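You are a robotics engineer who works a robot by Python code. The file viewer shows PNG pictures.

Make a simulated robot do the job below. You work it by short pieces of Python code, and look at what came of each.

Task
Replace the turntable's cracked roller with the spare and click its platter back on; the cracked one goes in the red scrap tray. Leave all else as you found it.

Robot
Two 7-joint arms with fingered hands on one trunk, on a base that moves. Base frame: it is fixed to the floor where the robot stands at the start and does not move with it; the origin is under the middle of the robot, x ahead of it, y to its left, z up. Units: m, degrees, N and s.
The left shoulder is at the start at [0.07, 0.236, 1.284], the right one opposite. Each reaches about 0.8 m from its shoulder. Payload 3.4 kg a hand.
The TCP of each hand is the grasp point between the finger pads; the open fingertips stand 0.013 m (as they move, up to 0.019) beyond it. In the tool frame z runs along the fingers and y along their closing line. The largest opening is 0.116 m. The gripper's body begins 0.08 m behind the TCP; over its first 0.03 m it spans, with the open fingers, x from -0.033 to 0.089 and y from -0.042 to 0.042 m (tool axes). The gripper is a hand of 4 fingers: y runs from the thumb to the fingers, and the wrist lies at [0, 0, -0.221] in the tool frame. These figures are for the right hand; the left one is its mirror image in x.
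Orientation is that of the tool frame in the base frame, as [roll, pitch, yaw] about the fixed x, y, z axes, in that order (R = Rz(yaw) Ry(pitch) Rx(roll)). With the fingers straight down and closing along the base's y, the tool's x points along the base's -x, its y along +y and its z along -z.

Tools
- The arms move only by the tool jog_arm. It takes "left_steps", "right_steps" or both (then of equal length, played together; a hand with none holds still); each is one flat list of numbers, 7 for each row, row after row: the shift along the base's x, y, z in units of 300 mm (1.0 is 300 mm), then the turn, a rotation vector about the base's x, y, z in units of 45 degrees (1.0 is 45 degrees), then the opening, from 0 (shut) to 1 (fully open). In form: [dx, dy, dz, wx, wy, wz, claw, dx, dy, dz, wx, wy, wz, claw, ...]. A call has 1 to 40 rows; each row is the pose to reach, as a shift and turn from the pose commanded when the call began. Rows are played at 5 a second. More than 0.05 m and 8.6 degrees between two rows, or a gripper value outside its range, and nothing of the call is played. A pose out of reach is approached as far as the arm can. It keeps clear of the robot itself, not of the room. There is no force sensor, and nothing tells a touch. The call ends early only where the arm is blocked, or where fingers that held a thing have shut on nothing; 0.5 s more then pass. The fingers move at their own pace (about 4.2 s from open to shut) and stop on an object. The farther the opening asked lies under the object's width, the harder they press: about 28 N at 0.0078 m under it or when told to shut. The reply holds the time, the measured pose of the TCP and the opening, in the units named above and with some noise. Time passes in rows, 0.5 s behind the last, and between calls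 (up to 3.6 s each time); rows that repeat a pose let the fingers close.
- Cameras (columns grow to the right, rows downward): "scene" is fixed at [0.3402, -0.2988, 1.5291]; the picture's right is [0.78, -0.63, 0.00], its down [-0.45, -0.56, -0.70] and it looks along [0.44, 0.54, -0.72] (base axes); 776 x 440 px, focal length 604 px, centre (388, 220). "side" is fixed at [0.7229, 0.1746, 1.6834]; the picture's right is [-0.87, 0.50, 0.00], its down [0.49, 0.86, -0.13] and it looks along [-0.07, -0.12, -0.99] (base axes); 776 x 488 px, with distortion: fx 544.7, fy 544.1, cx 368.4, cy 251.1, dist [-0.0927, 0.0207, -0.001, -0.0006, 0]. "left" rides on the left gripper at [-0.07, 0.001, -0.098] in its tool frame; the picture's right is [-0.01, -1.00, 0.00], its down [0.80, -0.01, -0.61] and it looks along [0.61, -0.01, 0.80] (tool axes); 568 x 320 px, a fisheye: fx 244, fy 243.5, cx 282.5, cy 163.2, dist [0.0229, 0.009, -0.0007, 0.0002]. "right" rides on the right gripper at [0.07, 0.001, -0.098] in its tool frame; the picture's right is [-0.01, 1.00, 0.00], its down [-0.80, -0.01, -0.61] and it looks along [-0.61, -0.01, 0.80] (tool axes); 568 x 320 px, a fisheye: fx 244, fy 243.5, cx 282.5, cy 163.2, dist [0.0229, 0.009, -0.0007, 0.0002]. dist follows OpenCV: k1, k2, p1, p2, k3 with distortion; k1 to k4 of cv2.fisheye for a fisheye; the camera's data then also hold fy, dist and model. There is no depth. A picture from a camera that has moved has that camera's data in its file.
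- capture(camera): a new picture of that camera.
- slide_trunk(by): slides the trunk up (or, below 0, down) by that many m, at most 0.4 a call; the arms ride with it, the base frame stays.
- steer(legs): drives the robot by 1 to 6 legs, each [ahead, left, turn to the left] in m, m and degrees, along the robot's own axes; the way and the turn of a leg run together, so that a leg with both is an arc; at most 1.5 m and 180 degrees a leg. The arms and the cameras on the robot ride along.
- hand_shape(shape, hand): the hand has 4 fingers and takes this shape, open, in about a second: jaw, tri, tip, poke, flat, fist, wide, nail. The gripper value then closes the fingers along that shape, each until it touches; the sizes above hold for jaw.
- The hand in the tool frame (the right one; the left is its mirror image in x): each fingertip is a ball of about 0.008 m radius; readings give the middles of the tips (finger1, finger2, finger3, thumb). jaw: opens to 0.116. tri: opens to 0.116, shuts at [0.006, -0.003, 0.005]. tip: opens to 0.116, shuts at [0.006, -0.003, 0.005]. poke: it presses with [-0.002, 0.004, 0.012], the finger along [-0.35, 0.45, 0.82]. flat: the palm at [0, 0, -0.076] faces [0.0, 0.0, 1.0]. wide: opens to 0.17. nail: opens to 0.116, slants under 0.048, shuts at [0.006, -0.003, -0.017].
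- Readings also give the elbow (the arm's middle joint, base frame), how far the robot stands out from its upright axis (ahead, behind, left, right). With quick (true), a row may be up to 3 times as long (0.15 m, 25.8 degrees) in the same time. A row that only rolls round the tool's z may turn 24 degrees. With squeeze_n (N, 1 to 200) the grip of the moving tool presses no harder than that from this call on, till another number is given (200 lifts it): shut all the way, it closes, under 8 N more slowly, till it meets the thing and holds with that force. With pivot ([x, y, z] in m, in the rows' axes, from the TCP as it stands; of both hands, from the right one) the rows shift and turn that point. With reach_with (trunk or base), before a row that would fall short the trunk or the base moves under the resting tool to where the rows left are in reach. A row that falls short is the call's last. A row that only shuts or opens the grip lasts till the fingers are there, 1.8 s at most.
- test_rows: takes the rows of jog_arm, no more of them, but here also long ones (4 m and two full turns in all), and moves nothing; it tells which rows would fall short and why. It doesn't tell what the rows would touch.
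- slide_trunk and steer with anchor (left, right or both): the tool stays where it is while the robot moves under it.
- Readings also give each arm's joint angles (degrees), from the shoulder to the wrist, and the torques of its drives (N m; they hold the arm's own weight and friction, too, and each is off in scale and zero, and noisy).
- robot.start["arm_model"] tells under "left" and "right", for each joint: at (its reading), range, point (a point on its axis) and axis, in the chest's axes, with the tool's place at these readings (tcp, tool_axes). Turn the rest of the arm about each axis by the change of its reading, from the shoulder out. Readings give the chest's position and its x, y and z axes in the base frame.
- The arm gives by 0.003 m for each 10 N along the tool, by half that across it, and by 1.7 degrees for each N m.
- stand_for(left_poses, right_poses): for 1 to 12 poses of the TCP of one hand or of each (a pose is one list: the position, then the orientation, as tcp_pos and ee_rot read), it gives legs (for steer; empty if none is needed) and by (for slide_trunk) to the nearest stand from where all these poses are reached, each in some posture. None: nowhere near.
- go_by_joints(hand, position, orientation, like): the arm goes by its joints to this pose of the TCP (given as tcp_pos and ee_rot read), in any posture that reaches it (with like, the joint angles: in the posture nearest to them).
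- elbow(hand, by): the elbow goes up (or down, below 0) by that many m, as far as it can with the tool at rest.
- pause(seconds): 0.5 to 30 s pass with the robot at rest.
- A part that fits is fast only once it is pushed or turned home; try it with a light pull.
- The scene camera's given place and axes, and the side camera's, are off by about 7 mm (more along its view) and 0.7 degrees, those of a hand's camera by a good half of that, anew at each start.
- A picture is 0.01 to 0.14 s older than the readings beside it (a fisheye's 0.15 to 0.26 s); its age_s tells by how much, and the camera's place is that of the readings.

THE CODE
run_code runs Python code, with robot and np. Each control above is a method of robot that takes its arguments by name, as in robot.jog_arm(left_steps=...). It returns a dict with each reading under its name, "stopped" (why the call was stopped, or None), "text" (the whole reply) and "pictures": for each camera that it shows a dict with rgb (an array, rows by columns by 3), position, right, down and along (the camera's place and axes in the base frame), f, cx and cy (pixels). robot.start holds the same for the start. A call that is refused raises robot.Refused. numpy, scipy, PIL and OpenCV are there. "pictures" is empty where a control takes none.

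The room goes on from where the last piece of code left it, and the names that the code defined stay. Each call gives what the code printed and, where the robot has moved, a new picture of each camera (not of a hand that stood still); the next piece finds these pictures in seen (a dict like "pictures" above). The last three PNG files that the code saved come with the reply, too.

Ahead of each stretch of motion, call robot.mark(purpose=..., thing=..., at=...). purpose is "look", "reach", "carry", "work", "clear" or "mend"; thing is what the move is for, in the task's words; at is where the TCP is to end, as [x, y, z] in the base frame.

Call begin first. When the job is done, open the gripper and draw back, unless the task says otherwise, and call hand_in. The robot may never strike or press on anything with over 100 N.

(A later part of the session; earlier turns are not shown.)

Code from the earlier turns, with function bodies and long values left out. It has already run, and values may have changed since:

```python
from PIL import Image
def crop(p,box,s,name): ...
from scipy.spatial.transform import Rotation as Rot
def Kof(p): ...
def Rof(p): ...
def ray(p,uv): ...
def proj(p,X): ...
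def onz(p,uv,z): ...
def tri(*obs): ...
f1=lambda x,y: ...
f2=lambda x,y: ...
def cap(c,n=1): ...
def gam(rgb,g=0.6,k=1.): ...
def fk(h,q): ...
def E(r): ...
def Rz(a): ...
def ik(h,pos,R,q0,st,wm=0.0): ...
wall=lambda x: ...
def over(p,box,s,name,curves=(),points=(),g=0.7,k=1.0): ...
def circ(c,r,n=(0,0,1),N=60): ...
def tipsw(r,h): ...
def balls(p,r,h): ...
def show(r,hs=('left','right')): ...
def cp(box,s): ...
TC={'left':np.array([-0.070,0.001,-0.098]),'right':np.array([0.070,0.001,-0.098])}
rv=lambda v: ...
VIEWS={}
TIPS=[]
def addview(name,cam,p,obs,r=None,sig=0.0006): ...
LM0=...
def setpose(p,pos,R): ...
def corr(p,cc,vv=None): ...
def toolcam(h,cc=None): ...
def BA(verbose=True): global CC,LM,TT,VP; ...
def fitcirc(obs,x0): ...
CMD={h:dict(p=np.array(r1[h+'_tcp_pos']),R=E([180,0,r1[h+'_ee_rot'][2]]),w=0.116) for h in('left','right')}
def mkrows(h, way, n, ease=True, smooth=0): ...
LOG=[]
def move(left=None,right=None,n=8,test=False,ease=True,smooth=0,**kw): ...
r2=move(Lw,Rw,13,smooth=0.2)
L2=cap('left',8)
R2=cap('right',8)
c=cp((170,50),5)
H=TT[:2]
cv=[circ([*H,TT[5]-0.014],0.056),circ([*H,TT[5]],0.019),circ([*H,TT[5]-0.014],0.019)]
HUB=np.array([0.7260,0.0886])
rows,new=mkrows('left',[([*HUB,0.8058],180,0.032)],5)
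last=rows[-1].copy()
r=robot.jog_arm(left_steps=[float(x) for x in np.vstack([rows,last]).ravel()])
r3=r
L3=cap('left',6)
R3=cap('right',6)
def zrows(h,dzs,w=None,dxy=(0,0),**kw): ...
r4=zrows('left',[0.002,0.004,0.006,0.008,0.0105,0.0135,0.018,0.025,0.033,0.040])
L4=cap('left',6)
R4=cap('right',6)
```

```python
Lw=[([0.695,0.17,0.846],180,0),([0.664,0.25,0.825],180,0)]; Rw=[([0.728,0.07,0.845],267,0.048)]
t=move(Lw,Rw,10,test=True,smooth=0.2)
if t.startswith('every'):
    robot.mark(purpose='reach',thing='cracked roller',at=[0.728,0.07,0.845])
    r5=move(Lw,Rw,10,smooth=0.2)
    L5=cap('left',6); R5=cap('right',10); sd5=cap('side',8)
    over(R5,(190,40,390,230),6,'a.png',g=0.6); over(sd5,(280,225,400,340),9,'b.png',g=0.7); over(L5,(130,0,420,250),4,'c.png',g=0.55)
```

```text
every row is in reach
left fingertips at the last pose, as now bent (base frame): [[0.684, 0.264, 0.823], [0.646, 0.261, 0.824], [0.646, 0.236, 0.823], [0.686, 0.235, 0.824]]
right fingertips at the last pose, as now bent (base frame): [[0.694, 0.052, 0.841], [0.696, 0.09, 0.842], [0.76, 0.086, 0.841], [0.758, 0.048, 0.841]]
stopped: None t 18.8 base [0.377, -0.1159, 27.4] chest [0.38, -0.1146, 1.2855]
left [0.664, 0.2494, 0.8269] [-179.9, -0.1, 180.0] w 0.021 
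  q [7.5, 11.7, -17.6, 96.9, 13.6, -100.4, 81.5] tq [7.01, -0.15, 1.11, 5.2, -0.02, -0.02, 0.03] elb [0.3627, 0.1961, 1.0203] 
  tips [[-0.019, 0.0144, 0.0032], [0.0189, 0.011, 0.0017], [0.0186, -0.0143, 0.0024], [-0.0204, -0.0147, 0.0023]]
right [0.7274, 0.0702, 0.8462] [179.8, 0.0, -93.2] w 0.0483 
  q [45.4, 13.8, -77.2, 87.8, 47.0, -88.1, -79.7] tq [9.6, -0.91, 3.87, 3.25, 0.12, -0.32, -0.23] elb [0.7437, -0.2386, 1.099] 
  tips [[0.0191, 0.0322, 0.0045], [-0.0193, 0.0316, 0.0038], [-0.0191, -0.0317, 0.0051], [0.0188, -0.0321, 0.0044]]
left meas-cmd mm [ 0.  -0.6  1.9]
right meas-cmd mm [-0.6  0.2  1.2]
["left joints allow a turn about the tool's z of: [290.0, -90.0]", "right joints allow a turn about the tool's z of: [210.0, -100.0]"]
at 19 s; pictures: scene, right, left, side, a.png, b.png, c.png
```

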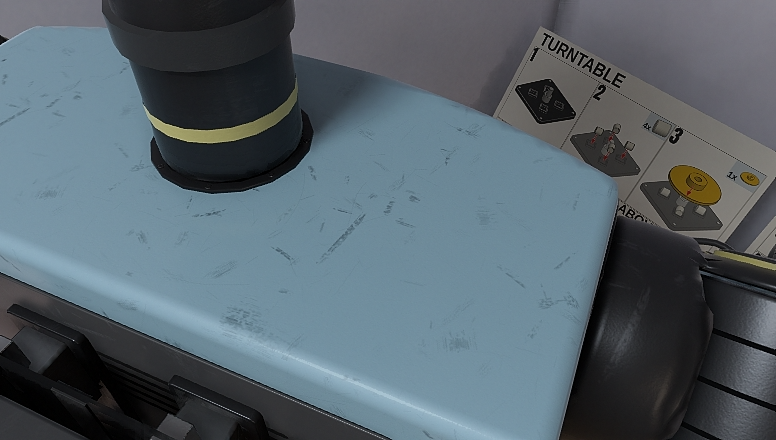

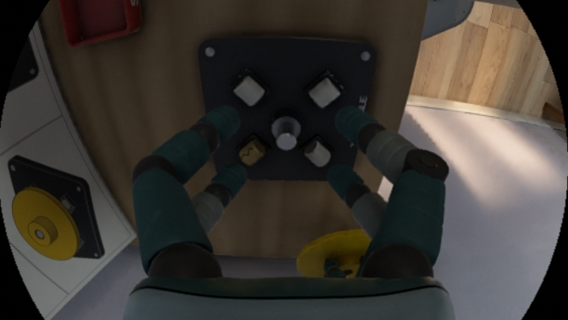

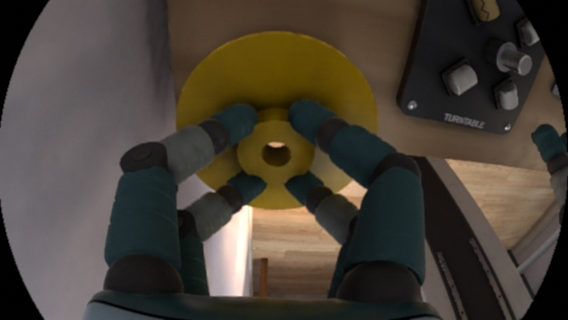

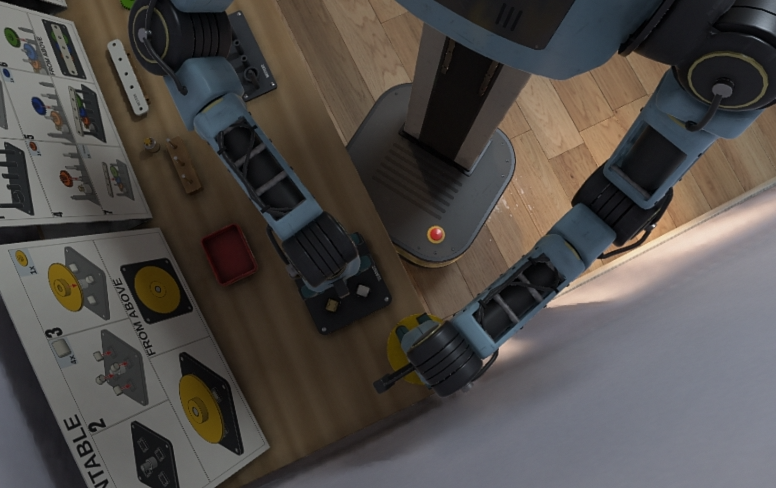

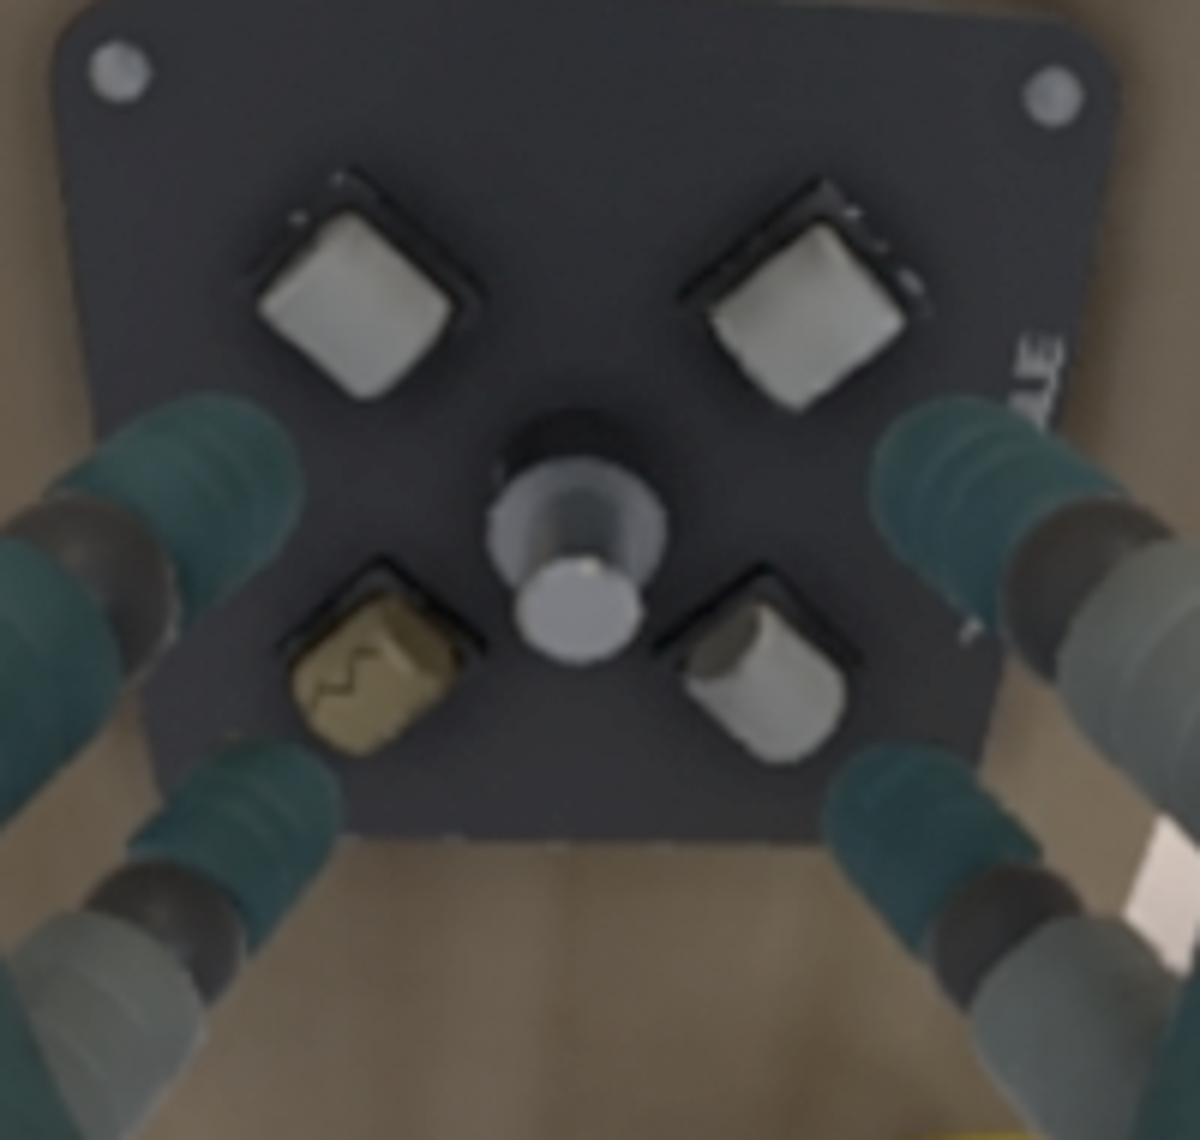

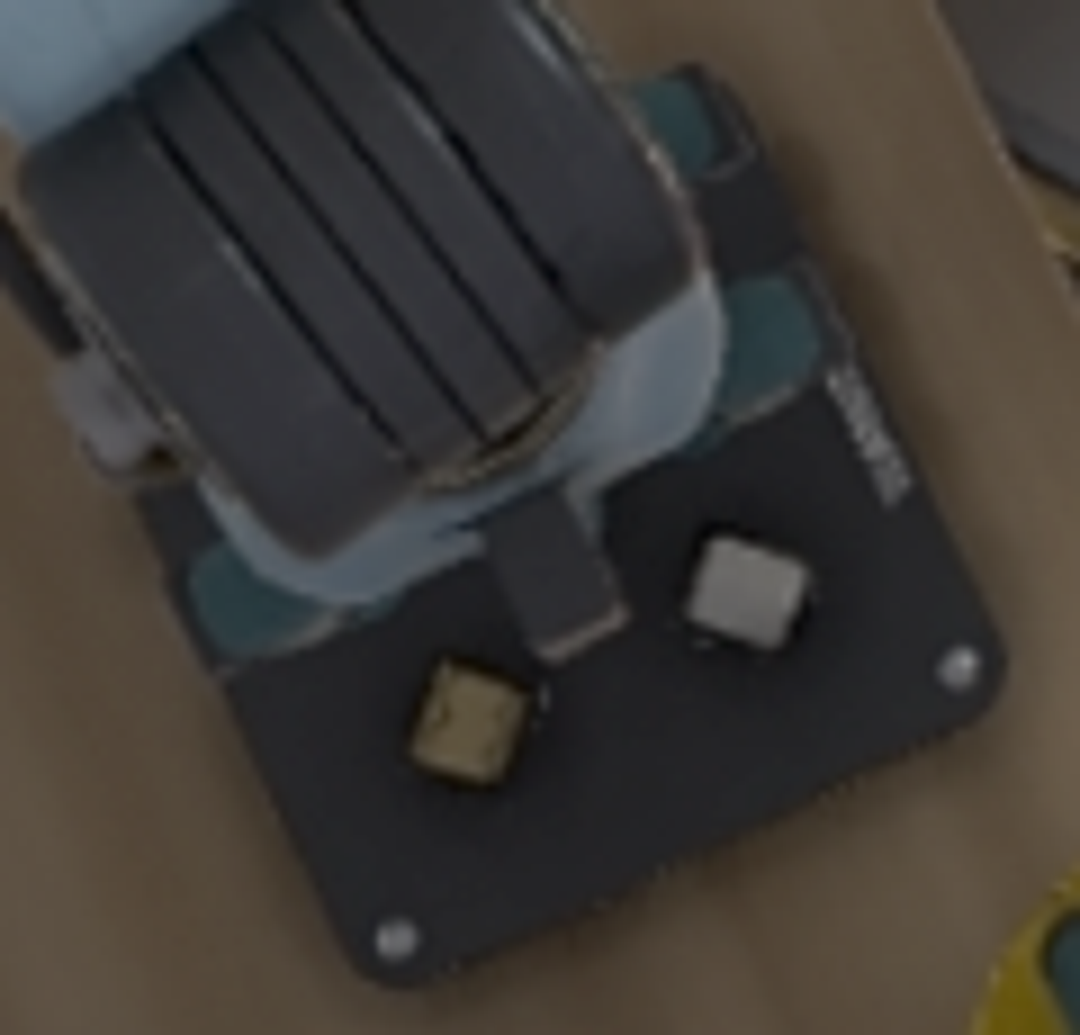

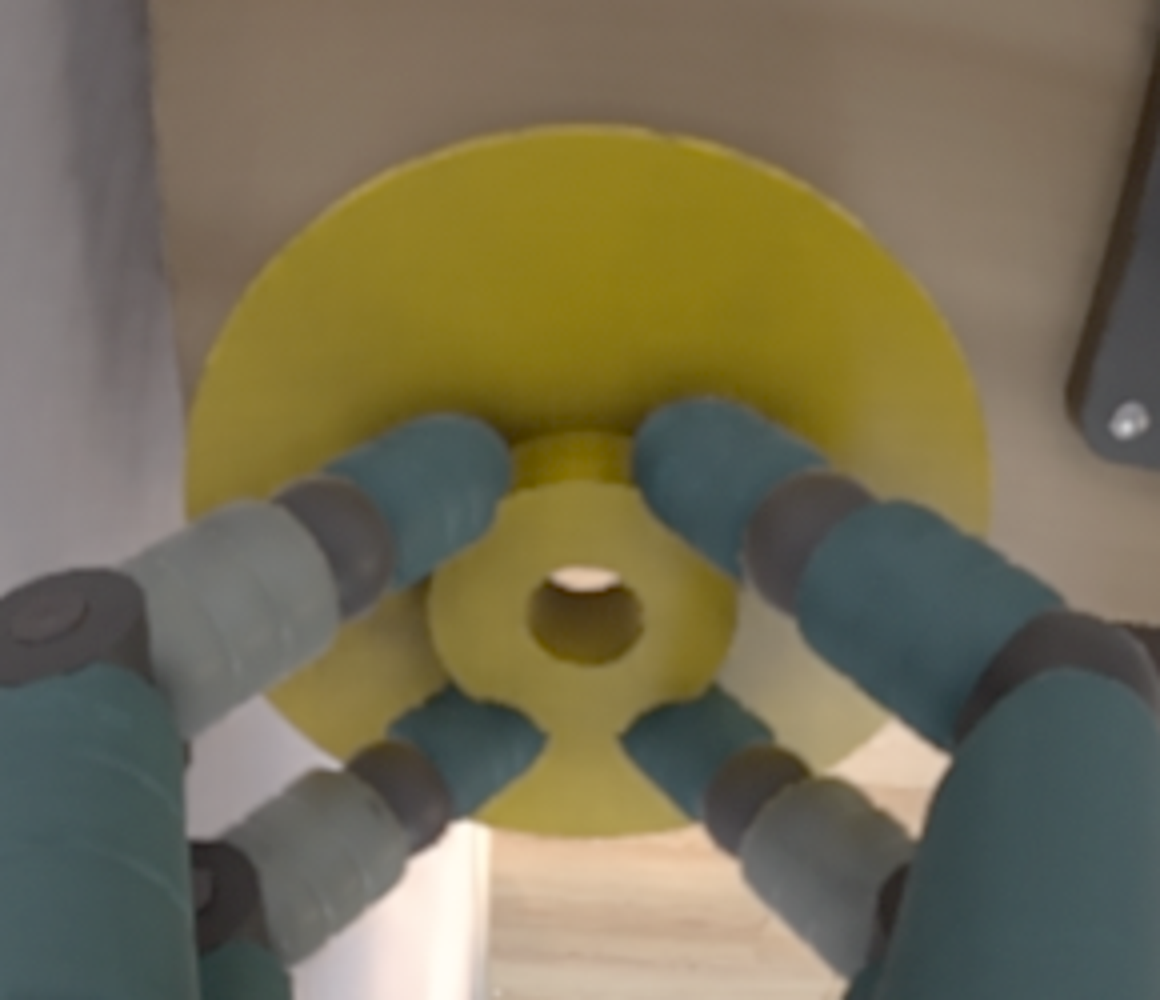

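```python
def blob(p,uv,rad=7,thr=0.5):
    g=p['rgb'].astype(float).mean(2); x,y=uv
    for it in range(3):
        Y,X=np.mgrid[:g.shape[0],:g.shape[1]]; m=(X-x)**2+(Y-y)**2<=rad**2
        lo=np.percentile(g[m],15); hi=np.percentile(g[m],90); w=np.clip((g-lo)/(hi-lo+1e-9)/thr-0.3,0,1)*m
        x,y=(w*X).sum()/w.sum(),(w*Y).sum()/w.sum()
    return (x,y)
c=cp((190,40),6)
addview('R5','right',R5,{'post':c(579,609),'s_fr':c(120,72),'s_nr':c(1053,97),'rolFR':c(355,306),'rolNR':c(808,317),'rolFL':c(375,675),'rolNL':c(765,682)},r5)
c=cp((130,0),4)
addview('L3','left',L3,{'post':c(576,618),'s_fl':c(187,93),'s_fr':c(1041,166),'s_nl':c(265,737)},r3,sig=0.001)
addview('L4','left',L4,{'s_fl':c(283,74),'s_fr':c(946,131)},r4)
addview('L5','left',L5,{'s_nl':c(1129,421)},r5)
c=cp((280,225),9)
addview('sd5','side',sd5,{'s_nl':c(959,667),'s_fl':c(396,940),'rolFL':c(469,723),'rolNL':c(748,592)})
for k,a in(('rolFL',40.4),('rolNL',130.4),('rolNR',220.4),('rolFR',310.4)): LM0[k]=[0.726+0.042*np.cos(np.radians(a)),0.0886+0.042*np.sin(np.radians(a)),0.778]
over(L5,(385,0,568,150),7,'a.png',g=0.6)
over(R5,(225,115,285,180),16,'b.png',g=0.6,k=2.5)
```

```text
at 19 s; pictures: a.png, b.png
```

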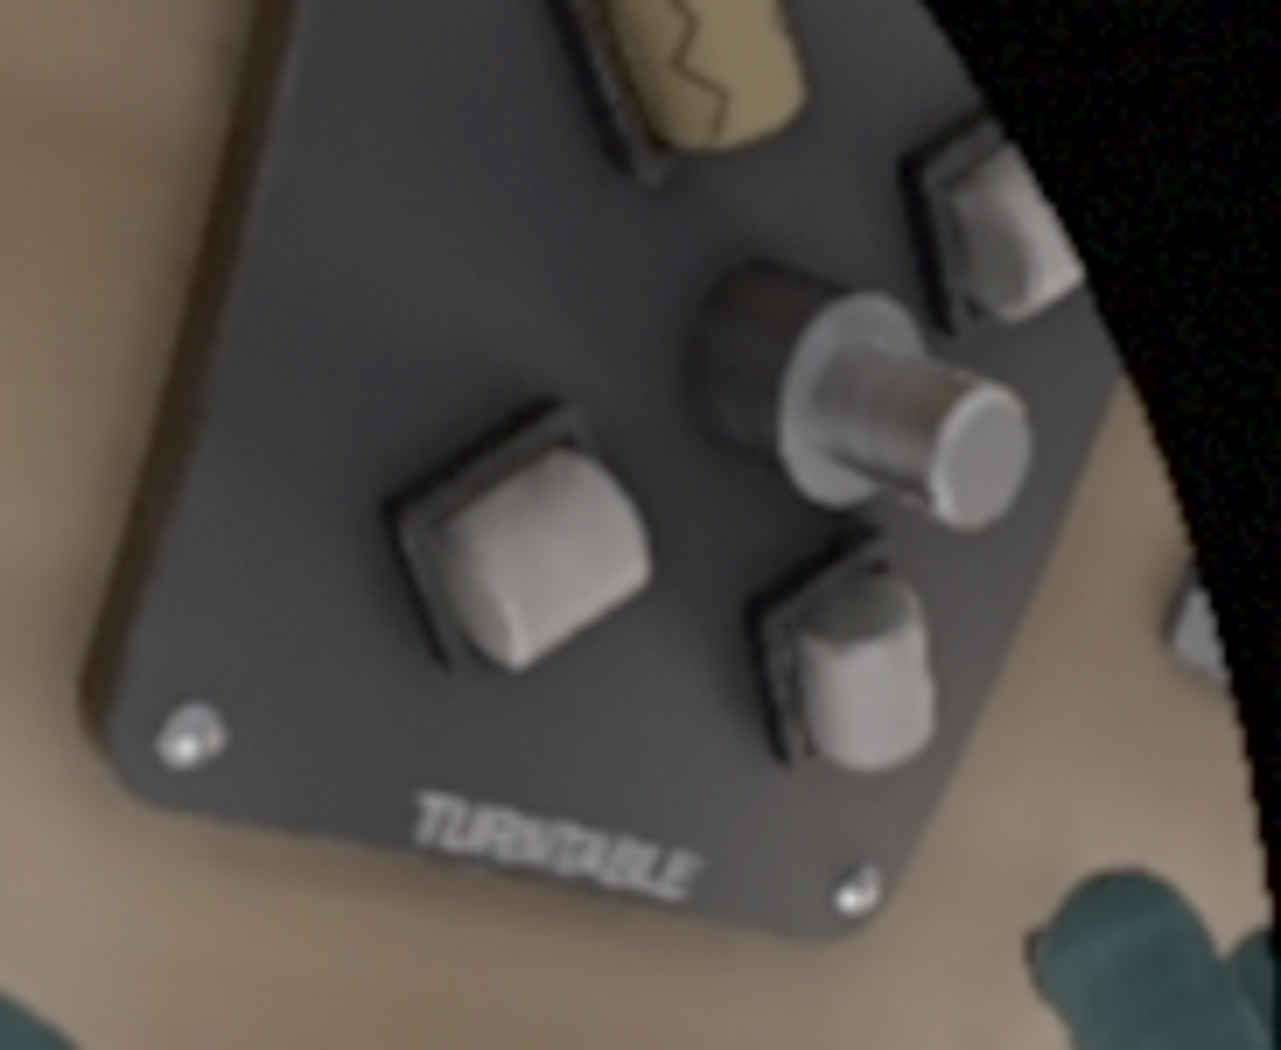

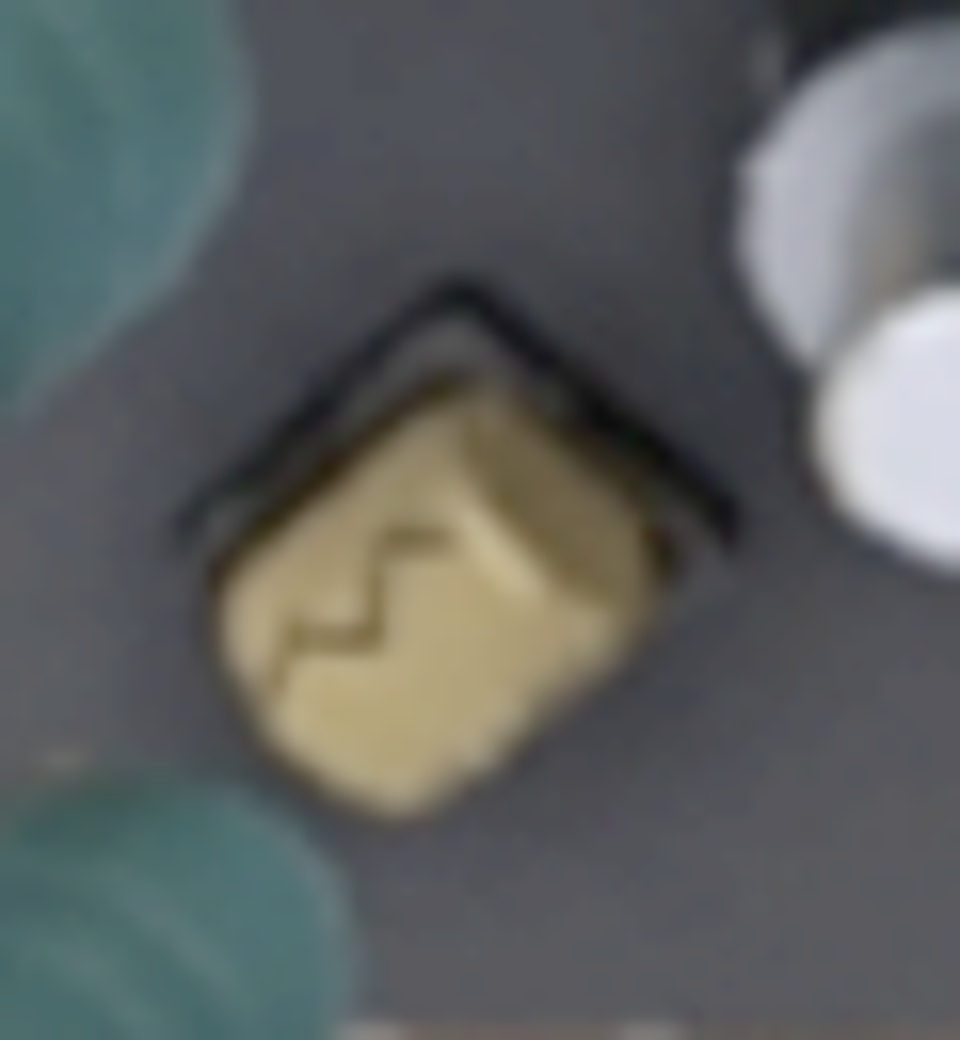

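```python
c=cp((385,0),7)
VIEWS['L5']['obs'].update({'s_nl':c(193,735),'s_nr':c(859,891),'post':c(980,455),'rolNL':c(543,556),'rolNR':c(864,668)})
BA()
def uv_(a): a=np.radians(a); return np.array([np.cos(a),np.sin(a),0]),np.array([-np.sin(a),np.cos(a),0])
def rollerc(cn,a,r=0.008,L=0.018):
    u=uv_(a)[0] if np.isscalar(a) else np.array(a); return [circ(cn+u*L/2,r,u),circ(cn-u*L/2,r,u)]
def rect(cn,a,l,w,z):
    u,v=uv_(a); c0=np.array([cn[0],cn[1],z]); return np.array([c0+i*u*l/2+j*v*w/2 for i,j in[(1,1),(1,-1),(-1,-1),(-1,1),(1,1)]])
cv=[]; A0=np.degrees(TT[2])+45
for i,k in enumerate(['rolFL','rolNL','rolNR','rolFR']):
    d=LM[k][:2]-TT[:2]; print(k,np.linalg.norm(d),np.degrees(np.arctan2(d[1],d[0]))%90,LM[k][2])
    cn=np.r_[TT[:2]+0.042*uv_(A0+90*i)[0][:2],TT[4]+0.0072]
    cv+=rollerc(cn,A0+90*i)+[rect(cn,A0+90*i,0.0245,0.0225,TT[4]-0.0008),rect(cn,A0+90*i,0.0245,0.0225,TT[4]+0.0032)]
over(VP['L5'],(425,0,555,125),9,'a.png',cv,g=0.6,k=1.5); over(VP['R5'],(222,60,352,180),9,'b.png',cv,g=0.6,k=2)
```

```text
sc0 {'post': (0.0, 0.3), 's_nl': (0.0, 0.0), 's_nr': (0.1, -0.3), 's_fr': (0.1, 0.0), 's_fl': (-0.1, -0.0), 'spare': (0.2, 0.4), 'spNL': (-1.1, -0.2), 'spNR': (-0.2, -0.0), 'spFR': (0.3, 0.1), 'spFL': (0.1, -0.2)}
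sd0 {'post': (0.1, 0.2), 's_nl': (-0.1, 0.2), 's_nr': (-0.1, -0.1), 's_fr': (0.0, 0.0), 's_fl': (-0.1, -0.1), 'spare': (0.0, 0.4), 'spNL': (-0.1, -0.6), 'spNR': (0.1, -0.3), 'spFR': (-0.2, -0.3), 'spFL': (-0.0, 0.3)}
R1 {'post': (-0.2, -0.0), 's_nr': (-0.0, -0.2), 's_fr': (0.1, 0.1), 's_fl': (0.2, -0.1), 's_nl': (-0.2, 0.3), 'spare': (-0.2, -0.1), 'spNL': (0.1, 0.0), 'spFL': (0.2, -0.4), 'spFR': (-0.1, 0.4)}
L1 {'post': (-0.3, -0.1), 's_nl': (0.3, 0.2), 's_fr': (0.1, -0.2), 'spare': (0.3, -0.3), 'spNL': (-0.1, -0.1), 'spFL': (-0.2, 0.4), 'spFR': (-0.3, 0.3), 'spNR': (0.3, 0.2)}
L2 {'post': (-0.0, -0.2), 's_fl': (-0.1, -0.0), 's_fr': (0.0, -0.0), 's_nl': (0.2, 0.2), 'spare': (-0.4, 0.5)}
R2 {'post': (-0.1, -0.0), 's_fr': (0.2, 0.0), 's_fl': (0.2, -0.1), 'spare': (-0.2, 0.1), 'spFR': (0.2, 0.3), 'spNR': (-0.3, 0.2), 'spNL': (-0.5, -0.6), 'spFL': (-0.7, -0.2)}
R5 {'post': (0.1, 0.5), 's_fr': (0.2, -0.3), 's_nr': (-0.1, -0.1), 'rolFR': (-0.0, 0.0), 'rolNR': (0.0, 0.0), 'rolFL': (-0.0, -0.0), 'rolNL': (-0.1, 0.1)}
L3 {'post': (0.1, -0.2), 's_fl': (0.1, 0.1), 's_fr': (-0.1, 0.0), 's_nl': (-0.2, 0.3)}
L4 {'s_fl': (-0.2, -0.2), 's_fr': (0.3, 0.2)}
L5 {'s_nl': (-0.3, -0.2), 's_nr': (-0.2, -0.4), 'post': (0.4, 0.4), 'rolNL': (-0.1, 0.1), 'rolNR': (0.0, -0.0)}
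sd5 {'s_nl': (0.1, 0.1), 's_fl': (0.1, -0.2), 'rolFL': (0.0, -0.0), 'rolNL': (-0.2, -0.2)}
tips left [[0.9, -1.2], [1.2, 0.2], [-1.0, -0.9], [-0.4, -0.2], [-0.8, -0.5], [-0.1, 2.2], [0.0, 0.0], [0.1, 2.0]]
tips right [[0.2, -0.9], [-0.0, 0.3], [-0.3, -1.0], [-0.6, 0.3], [-0.6, -0.4], [-0.9, 1.7], [0.1, -0.7], [1.2, 0.7]]
code9:62: RuntimeWarning: invalid value encountered in sqrt
  sd_=np.sqrt(np.diag(np.linalg.inv(s.jac.T@s.jac)))
cost 36.880935559420955 TT [ 0.7269  0.0882 -0.0813  0.0579  0.7711  0.805 ] -4.6573558866842495 sd [0.0004 0.0004 0.0023 0.0002 0.0007 0.0006]
scene [0.0011 0.0022 0.0136] [-0.3115  0.0363  0.1208] [0.0047 0.0048 0.0033]
side [ 0.0013  0.0014 -0.0005] [0.2693 0.0301 0.6412] [0.0054 0.0054 0.0033]
left [ 0.0064 -0.0004 -0.0006] [-0.0268 -0.3442 -0.253 ] [0.0004 0.0004 0.0005]
right [-0.0027  0.0001 -0.0084] [-0.2179  0.0819 -0.3404] [0.0006 0.0005 0.0005]
{'spare': array([ 0.7345, -0.0527,  0.7723]), 'spNL': array([ 0.7074, -0.026 ,  0.7638]), 'spNR': array([ 0.7034, -0.0747,  0.7637]), 'spFR': array([ 0.7512, -0.0781,  0.7638]), 'spFL': array([ 0.7551, -0.0298,  0.7638]), 'rolFL': array([0.7575, 0.1139, 0.7788]), 'rolNL': array([0.7012, 0.1184, 0.7789]), 'rolNR': array([0.6966, 0.0623, 0.7788]), 'rolFR': array([0.7461, 0.0428, 0.8198])}
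{'R1': array([ 3.4, -0.3, -1.3]), 'L1': array([ 2.3, -0.2, -1.4]), 'L2': array([ 0.1, -0.1, -0. ]), 'R2': array([ 0.2, -0. , -0.4]), 'R5': array([-1.1,  0.3,  0.3]), 'L3': array([-0. ,  0.3, -0.6]), 'L4': array([ 0.2, -0.5,  0.7]), 'L5': array([-0. ,  0.2, -0.1])}
rolFL 0.03996359858262441 40.03399867038676 0.7788200781291763
rolNL 0.039649550967994246 40.383018061285924 0.7789420243132952
rolNR 0.03985856493406898 40.59934107694545 0.7788128804867573
rolFR 0.04934398036278177 22.962992350778137 0.8197719531585421
at 19 s; pictures: a.png, b.png
```

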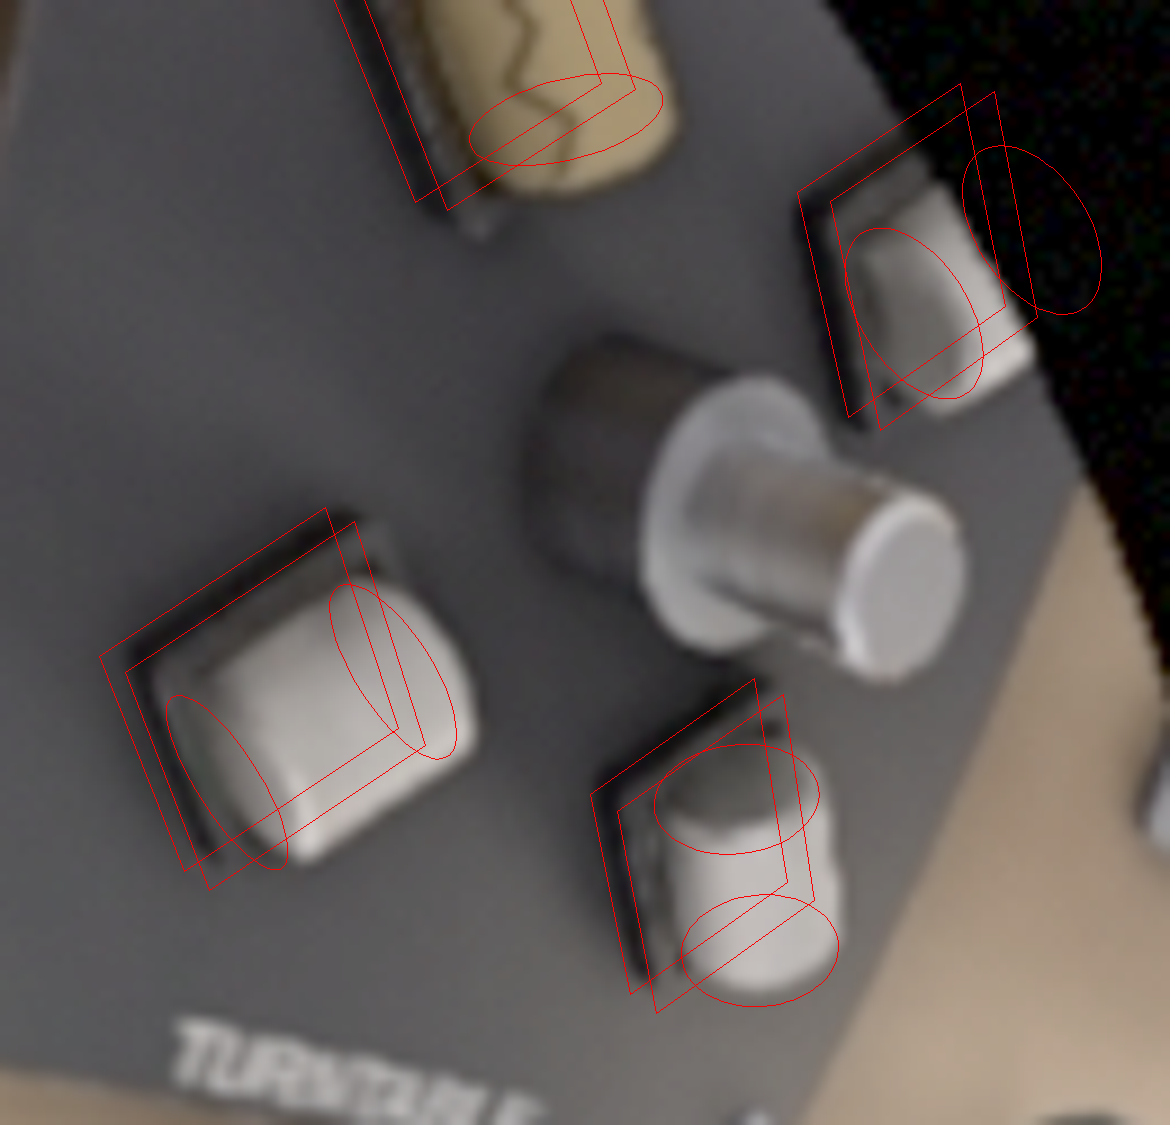

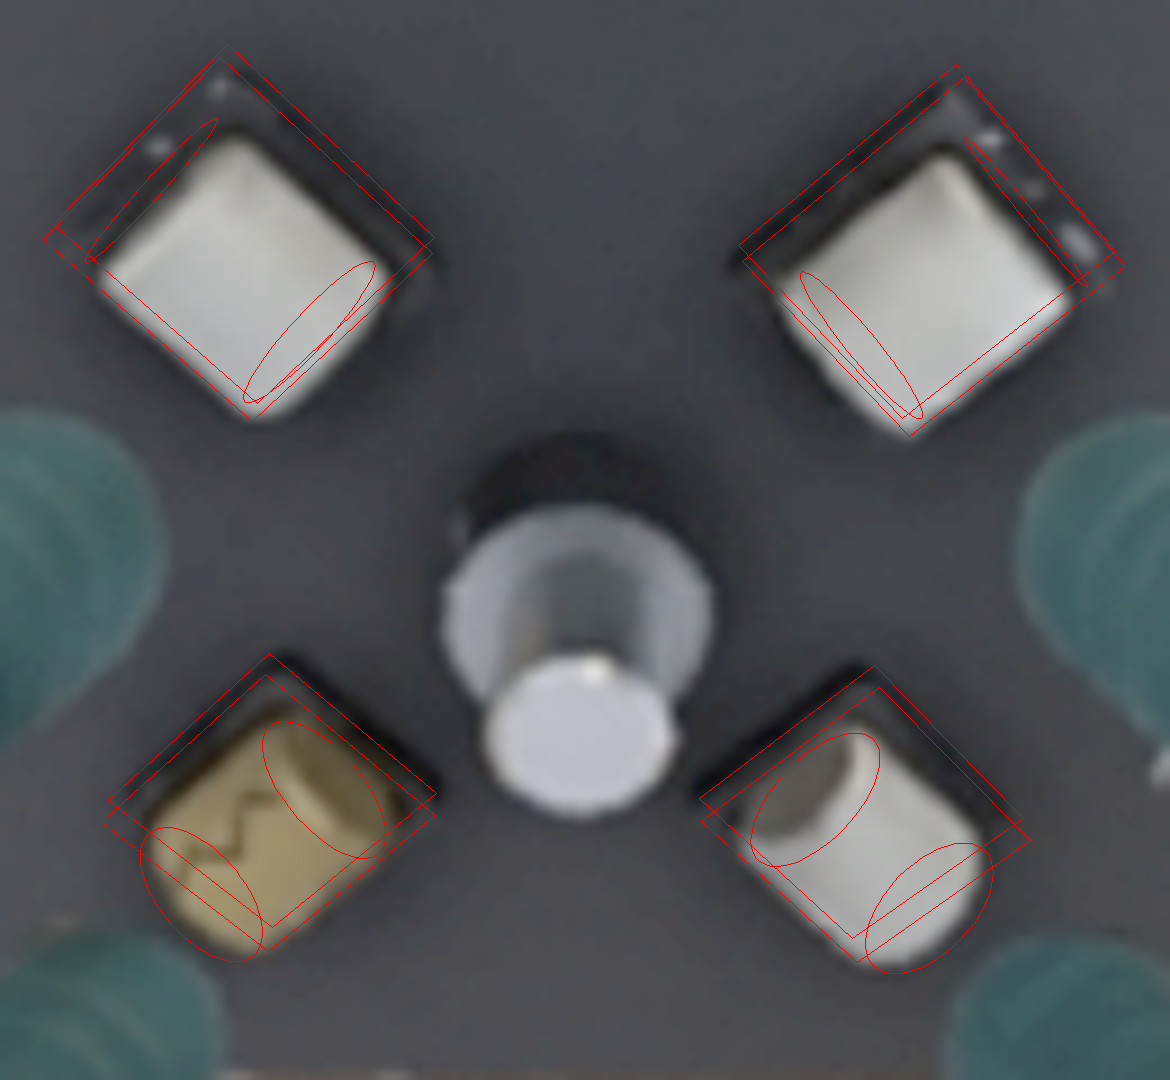

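```python
del LM0['rolFR']; del VIEWS['R5']['obs']['rolFR']
def model(wall=0.004,l=0.0245,w=0.0225):
    cv=[]; A0=np.degrees(TT[2])+45; zr=LM['rolNL'][2]
    for i in range(4):
        cn=np.r_[TT[:2]+0.0399*uv_(A0+90*i)[0][:2],zr]
        cv+=rollerc(cn,A0+90*i)+[rect(cn,A0+90*i,l,w,zr-0.008),rect(cn,A0+90*i,l,w,zr-0.008+wall)]
    return cv
over(VP['L5'],(432,48,530,118),13,'a.png',model(),g=0.6,k=2)
sp=LM['spare']; cvs=rollerc(sp,A0+45)+[rect(sp,A0+45,0.0245,0.0225,sp[2]-0.008),rect(sp,A0+45,0.0245,0.0225,sp[2]-0.004)]
a=over(VP['L3'],(440,95,500,150),12,None,cvs); b=over(VP['R2'],(258,85,318,140),12,None,cvs)
def hcat(L,name):
    im=Image.new('RGB',(sum(i.width for i in L),max(i.height for i in L))); x=0
    for i in L: im.paste(i,(x,0)); x+=i.width
    im.save(name)
hcat([a,b],'b.png')
POCK=np.r_[TT[:2]+0.0399*uv_(A0)[0][:2],0.7788]; print(POCK,A0)
G=POCK+0.019*uv_(A0)[0]; G[2]=0.786; print(G)
st=(0.3793,-0.1155,27.45,0.001)
q,e,pts=ik('right',G,E([180,0,180+A0]),np.array(r5['right_joint angles']),st); print(q,e,pts[3])
move(None,[([*G[:2],0.82],180+A0,0.03),(G,180+A0,0.03)],12,test=True)
tr=[tri((VP['sc0'],f1(*a)),(VP['sd0'],f2(*b)))[0] for a,b in [((775,283),(390,498)),((957,473),(283,264)),((1109,372),(103,355)),((915,197),(208,583))]]; print(np.array(tr),np.mean(tr,0))
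```

```text
[0.7573 0.114  0.7788] 40.34264411331575
[0.7718 0.1263 0.786 ]
[ 48.3901  -5.0365 -77.1532  47.4607  48.3826 -73.6539 -49.0208] 0.0026210219951891657 [ 0.7074 -0.153   1.1111]
every row is in reach
right fingertips at the last pose, as now bent (base frame): [[0.735, 0.137, 0.782], [0.764, 0.162, 0.783], [0.806, 0.113, 0.782], [0.777, 0.089, 0.782]]
[[ 0.8361 -0.0011  0.7821]
 [ 0.8277 -0.0879  0.7822]
 [ 0.8968 -0.0929  0.7793]
 [ 0.9024 -0.0066  0.7802]] [ 0.8658 -0.0471  0.7809]
at 19 s; pictures: scene, side, a.png, b.png
```

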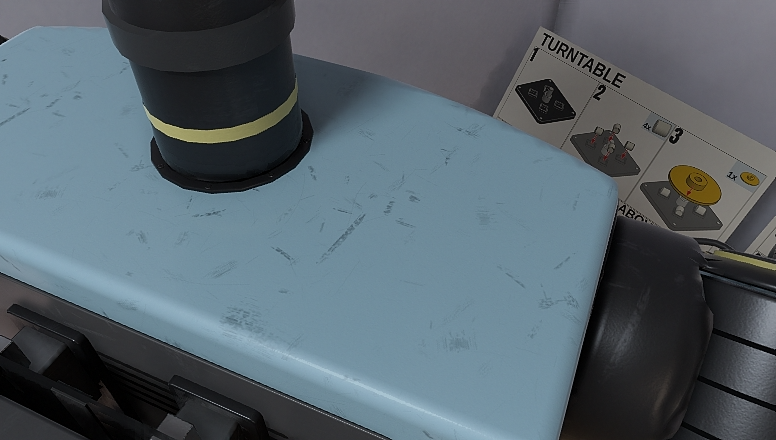

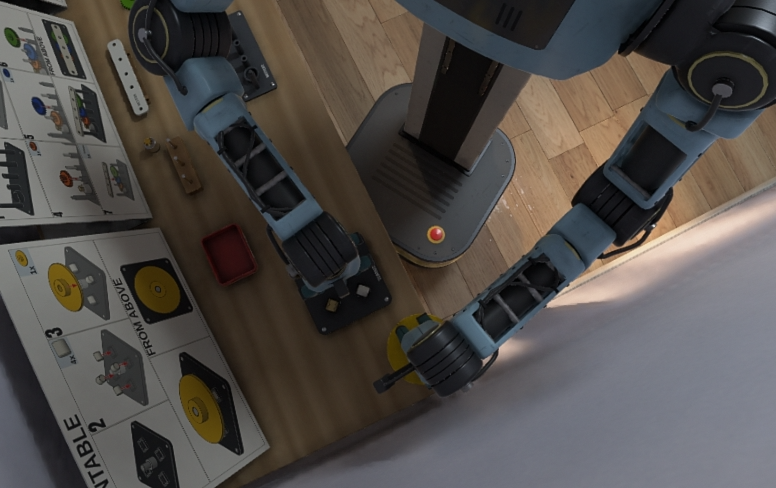

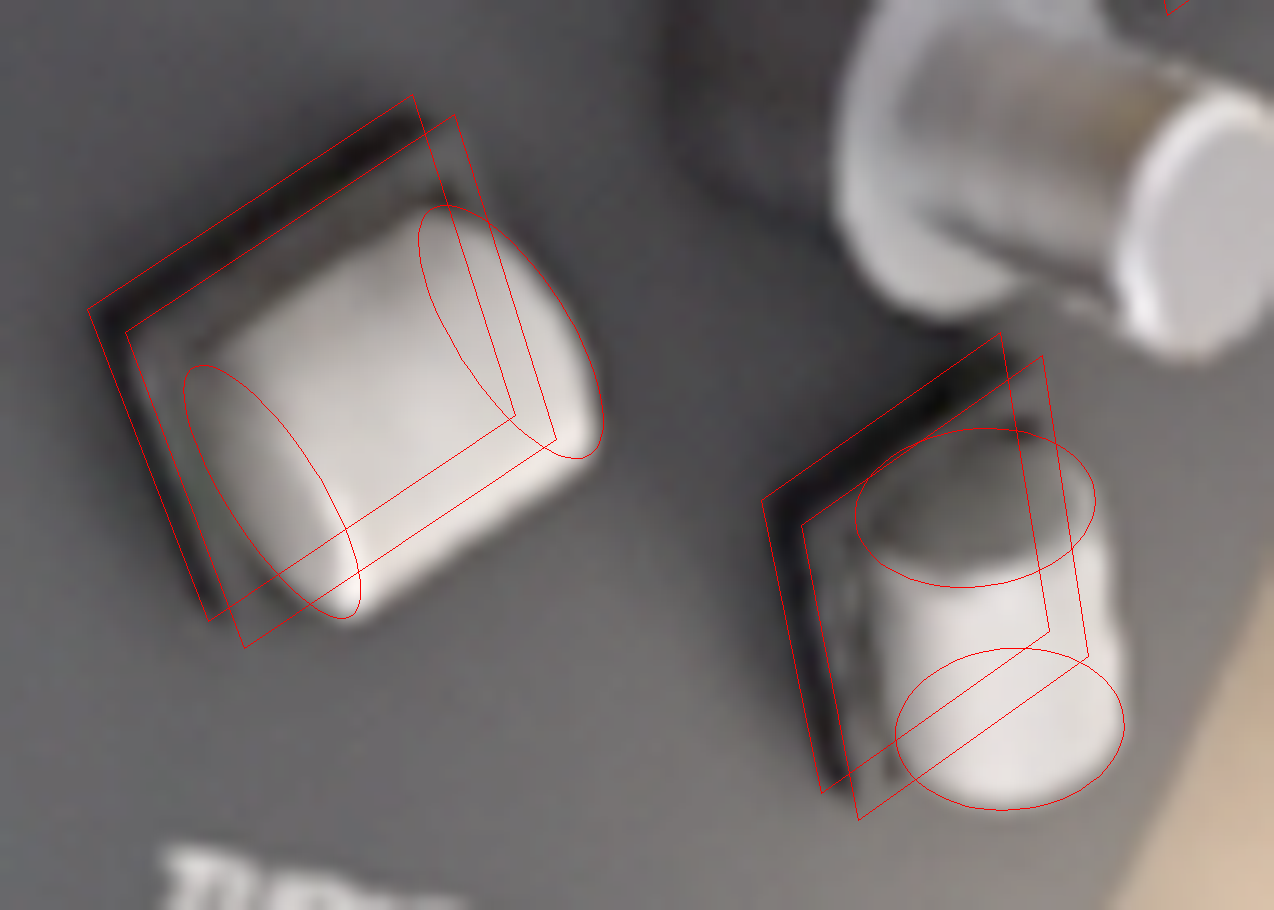

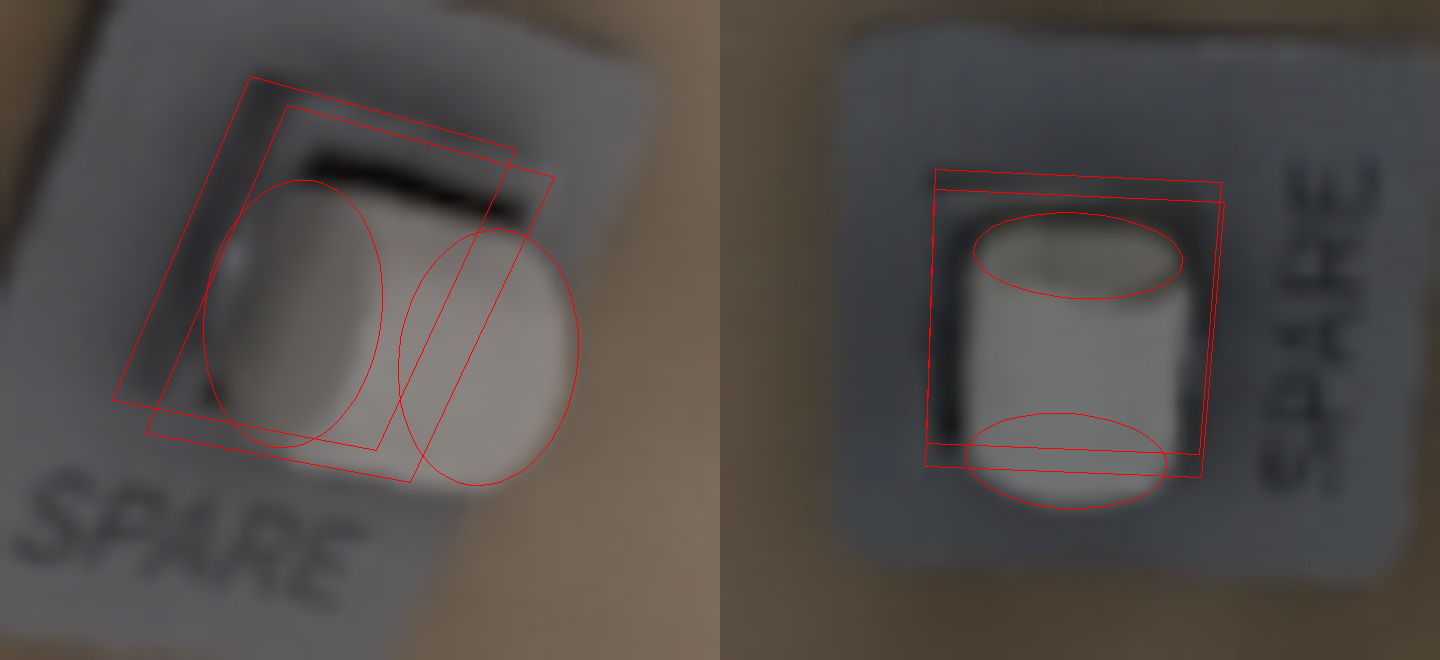

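```python
CMD['right']['p']=np.array([0.7272,0.0703,0.8458])
YP=180+A0
robot.mark(purpose='reach',thing='cracked roller',at=[float(G[0]),float(G[1]),0.806])
r6=move(None,[([G[0]-0.003,G[1]-0.004,0.832],YP,0.027),([*G[:2],0.806],YP,0.027)],12,smooth=0.2)
L6=cap('left',6); R6=cap('right',8)
def live(h,p,r):
    p=dict(p); p['position']=0.5*(p['position']+np.array(r[h+'_tcp_pos'])+E(r[h+'_ee_rot'])@TC[h]); return corr(p,CC[h])
pr=live('right',R6,r6); pl=live('left',L6,r6)
over(pr,(190,0,390,200),6,'a.png',model()+balls(pr,r6,'right'),g=0.6,k=1.5); over(pl,(385,0,568,150),7,'b.png',balls(pl,r6,'right'),g=0.6)
```

```text
stopped: None t 21.7 base [0.377, -0.1159, 27.4] chest [0.38, -0.1141, 1.2855]
right [0.7705, 0.125, 0.8055] [180.0, 0.0, -139.8] w 0.0263 
  q [44.6, -2.6, -68.4, 55.9, 40.4, -80.7, -49.1] tq [10.66, -3.62, 2.5, 3.14, 0.14, -0.14, -0.18] elb [0.7022, -0.167, 1.098] 
  tips [[0.0187, 0.0223, 0.0044], [-0.0186, 0.0229, 0.0052], [-0.0195, -0.0222, 0.0048], [0.0183, -0.0211, 0.0047]]
right meas-cmd mm [-1.3 -1.3 -0.5]
["right joints allow a turn about the tool's z of: [150.0, -130.0]"]
at 22 s; pictures: scene, right, side, a.png, b.png
```

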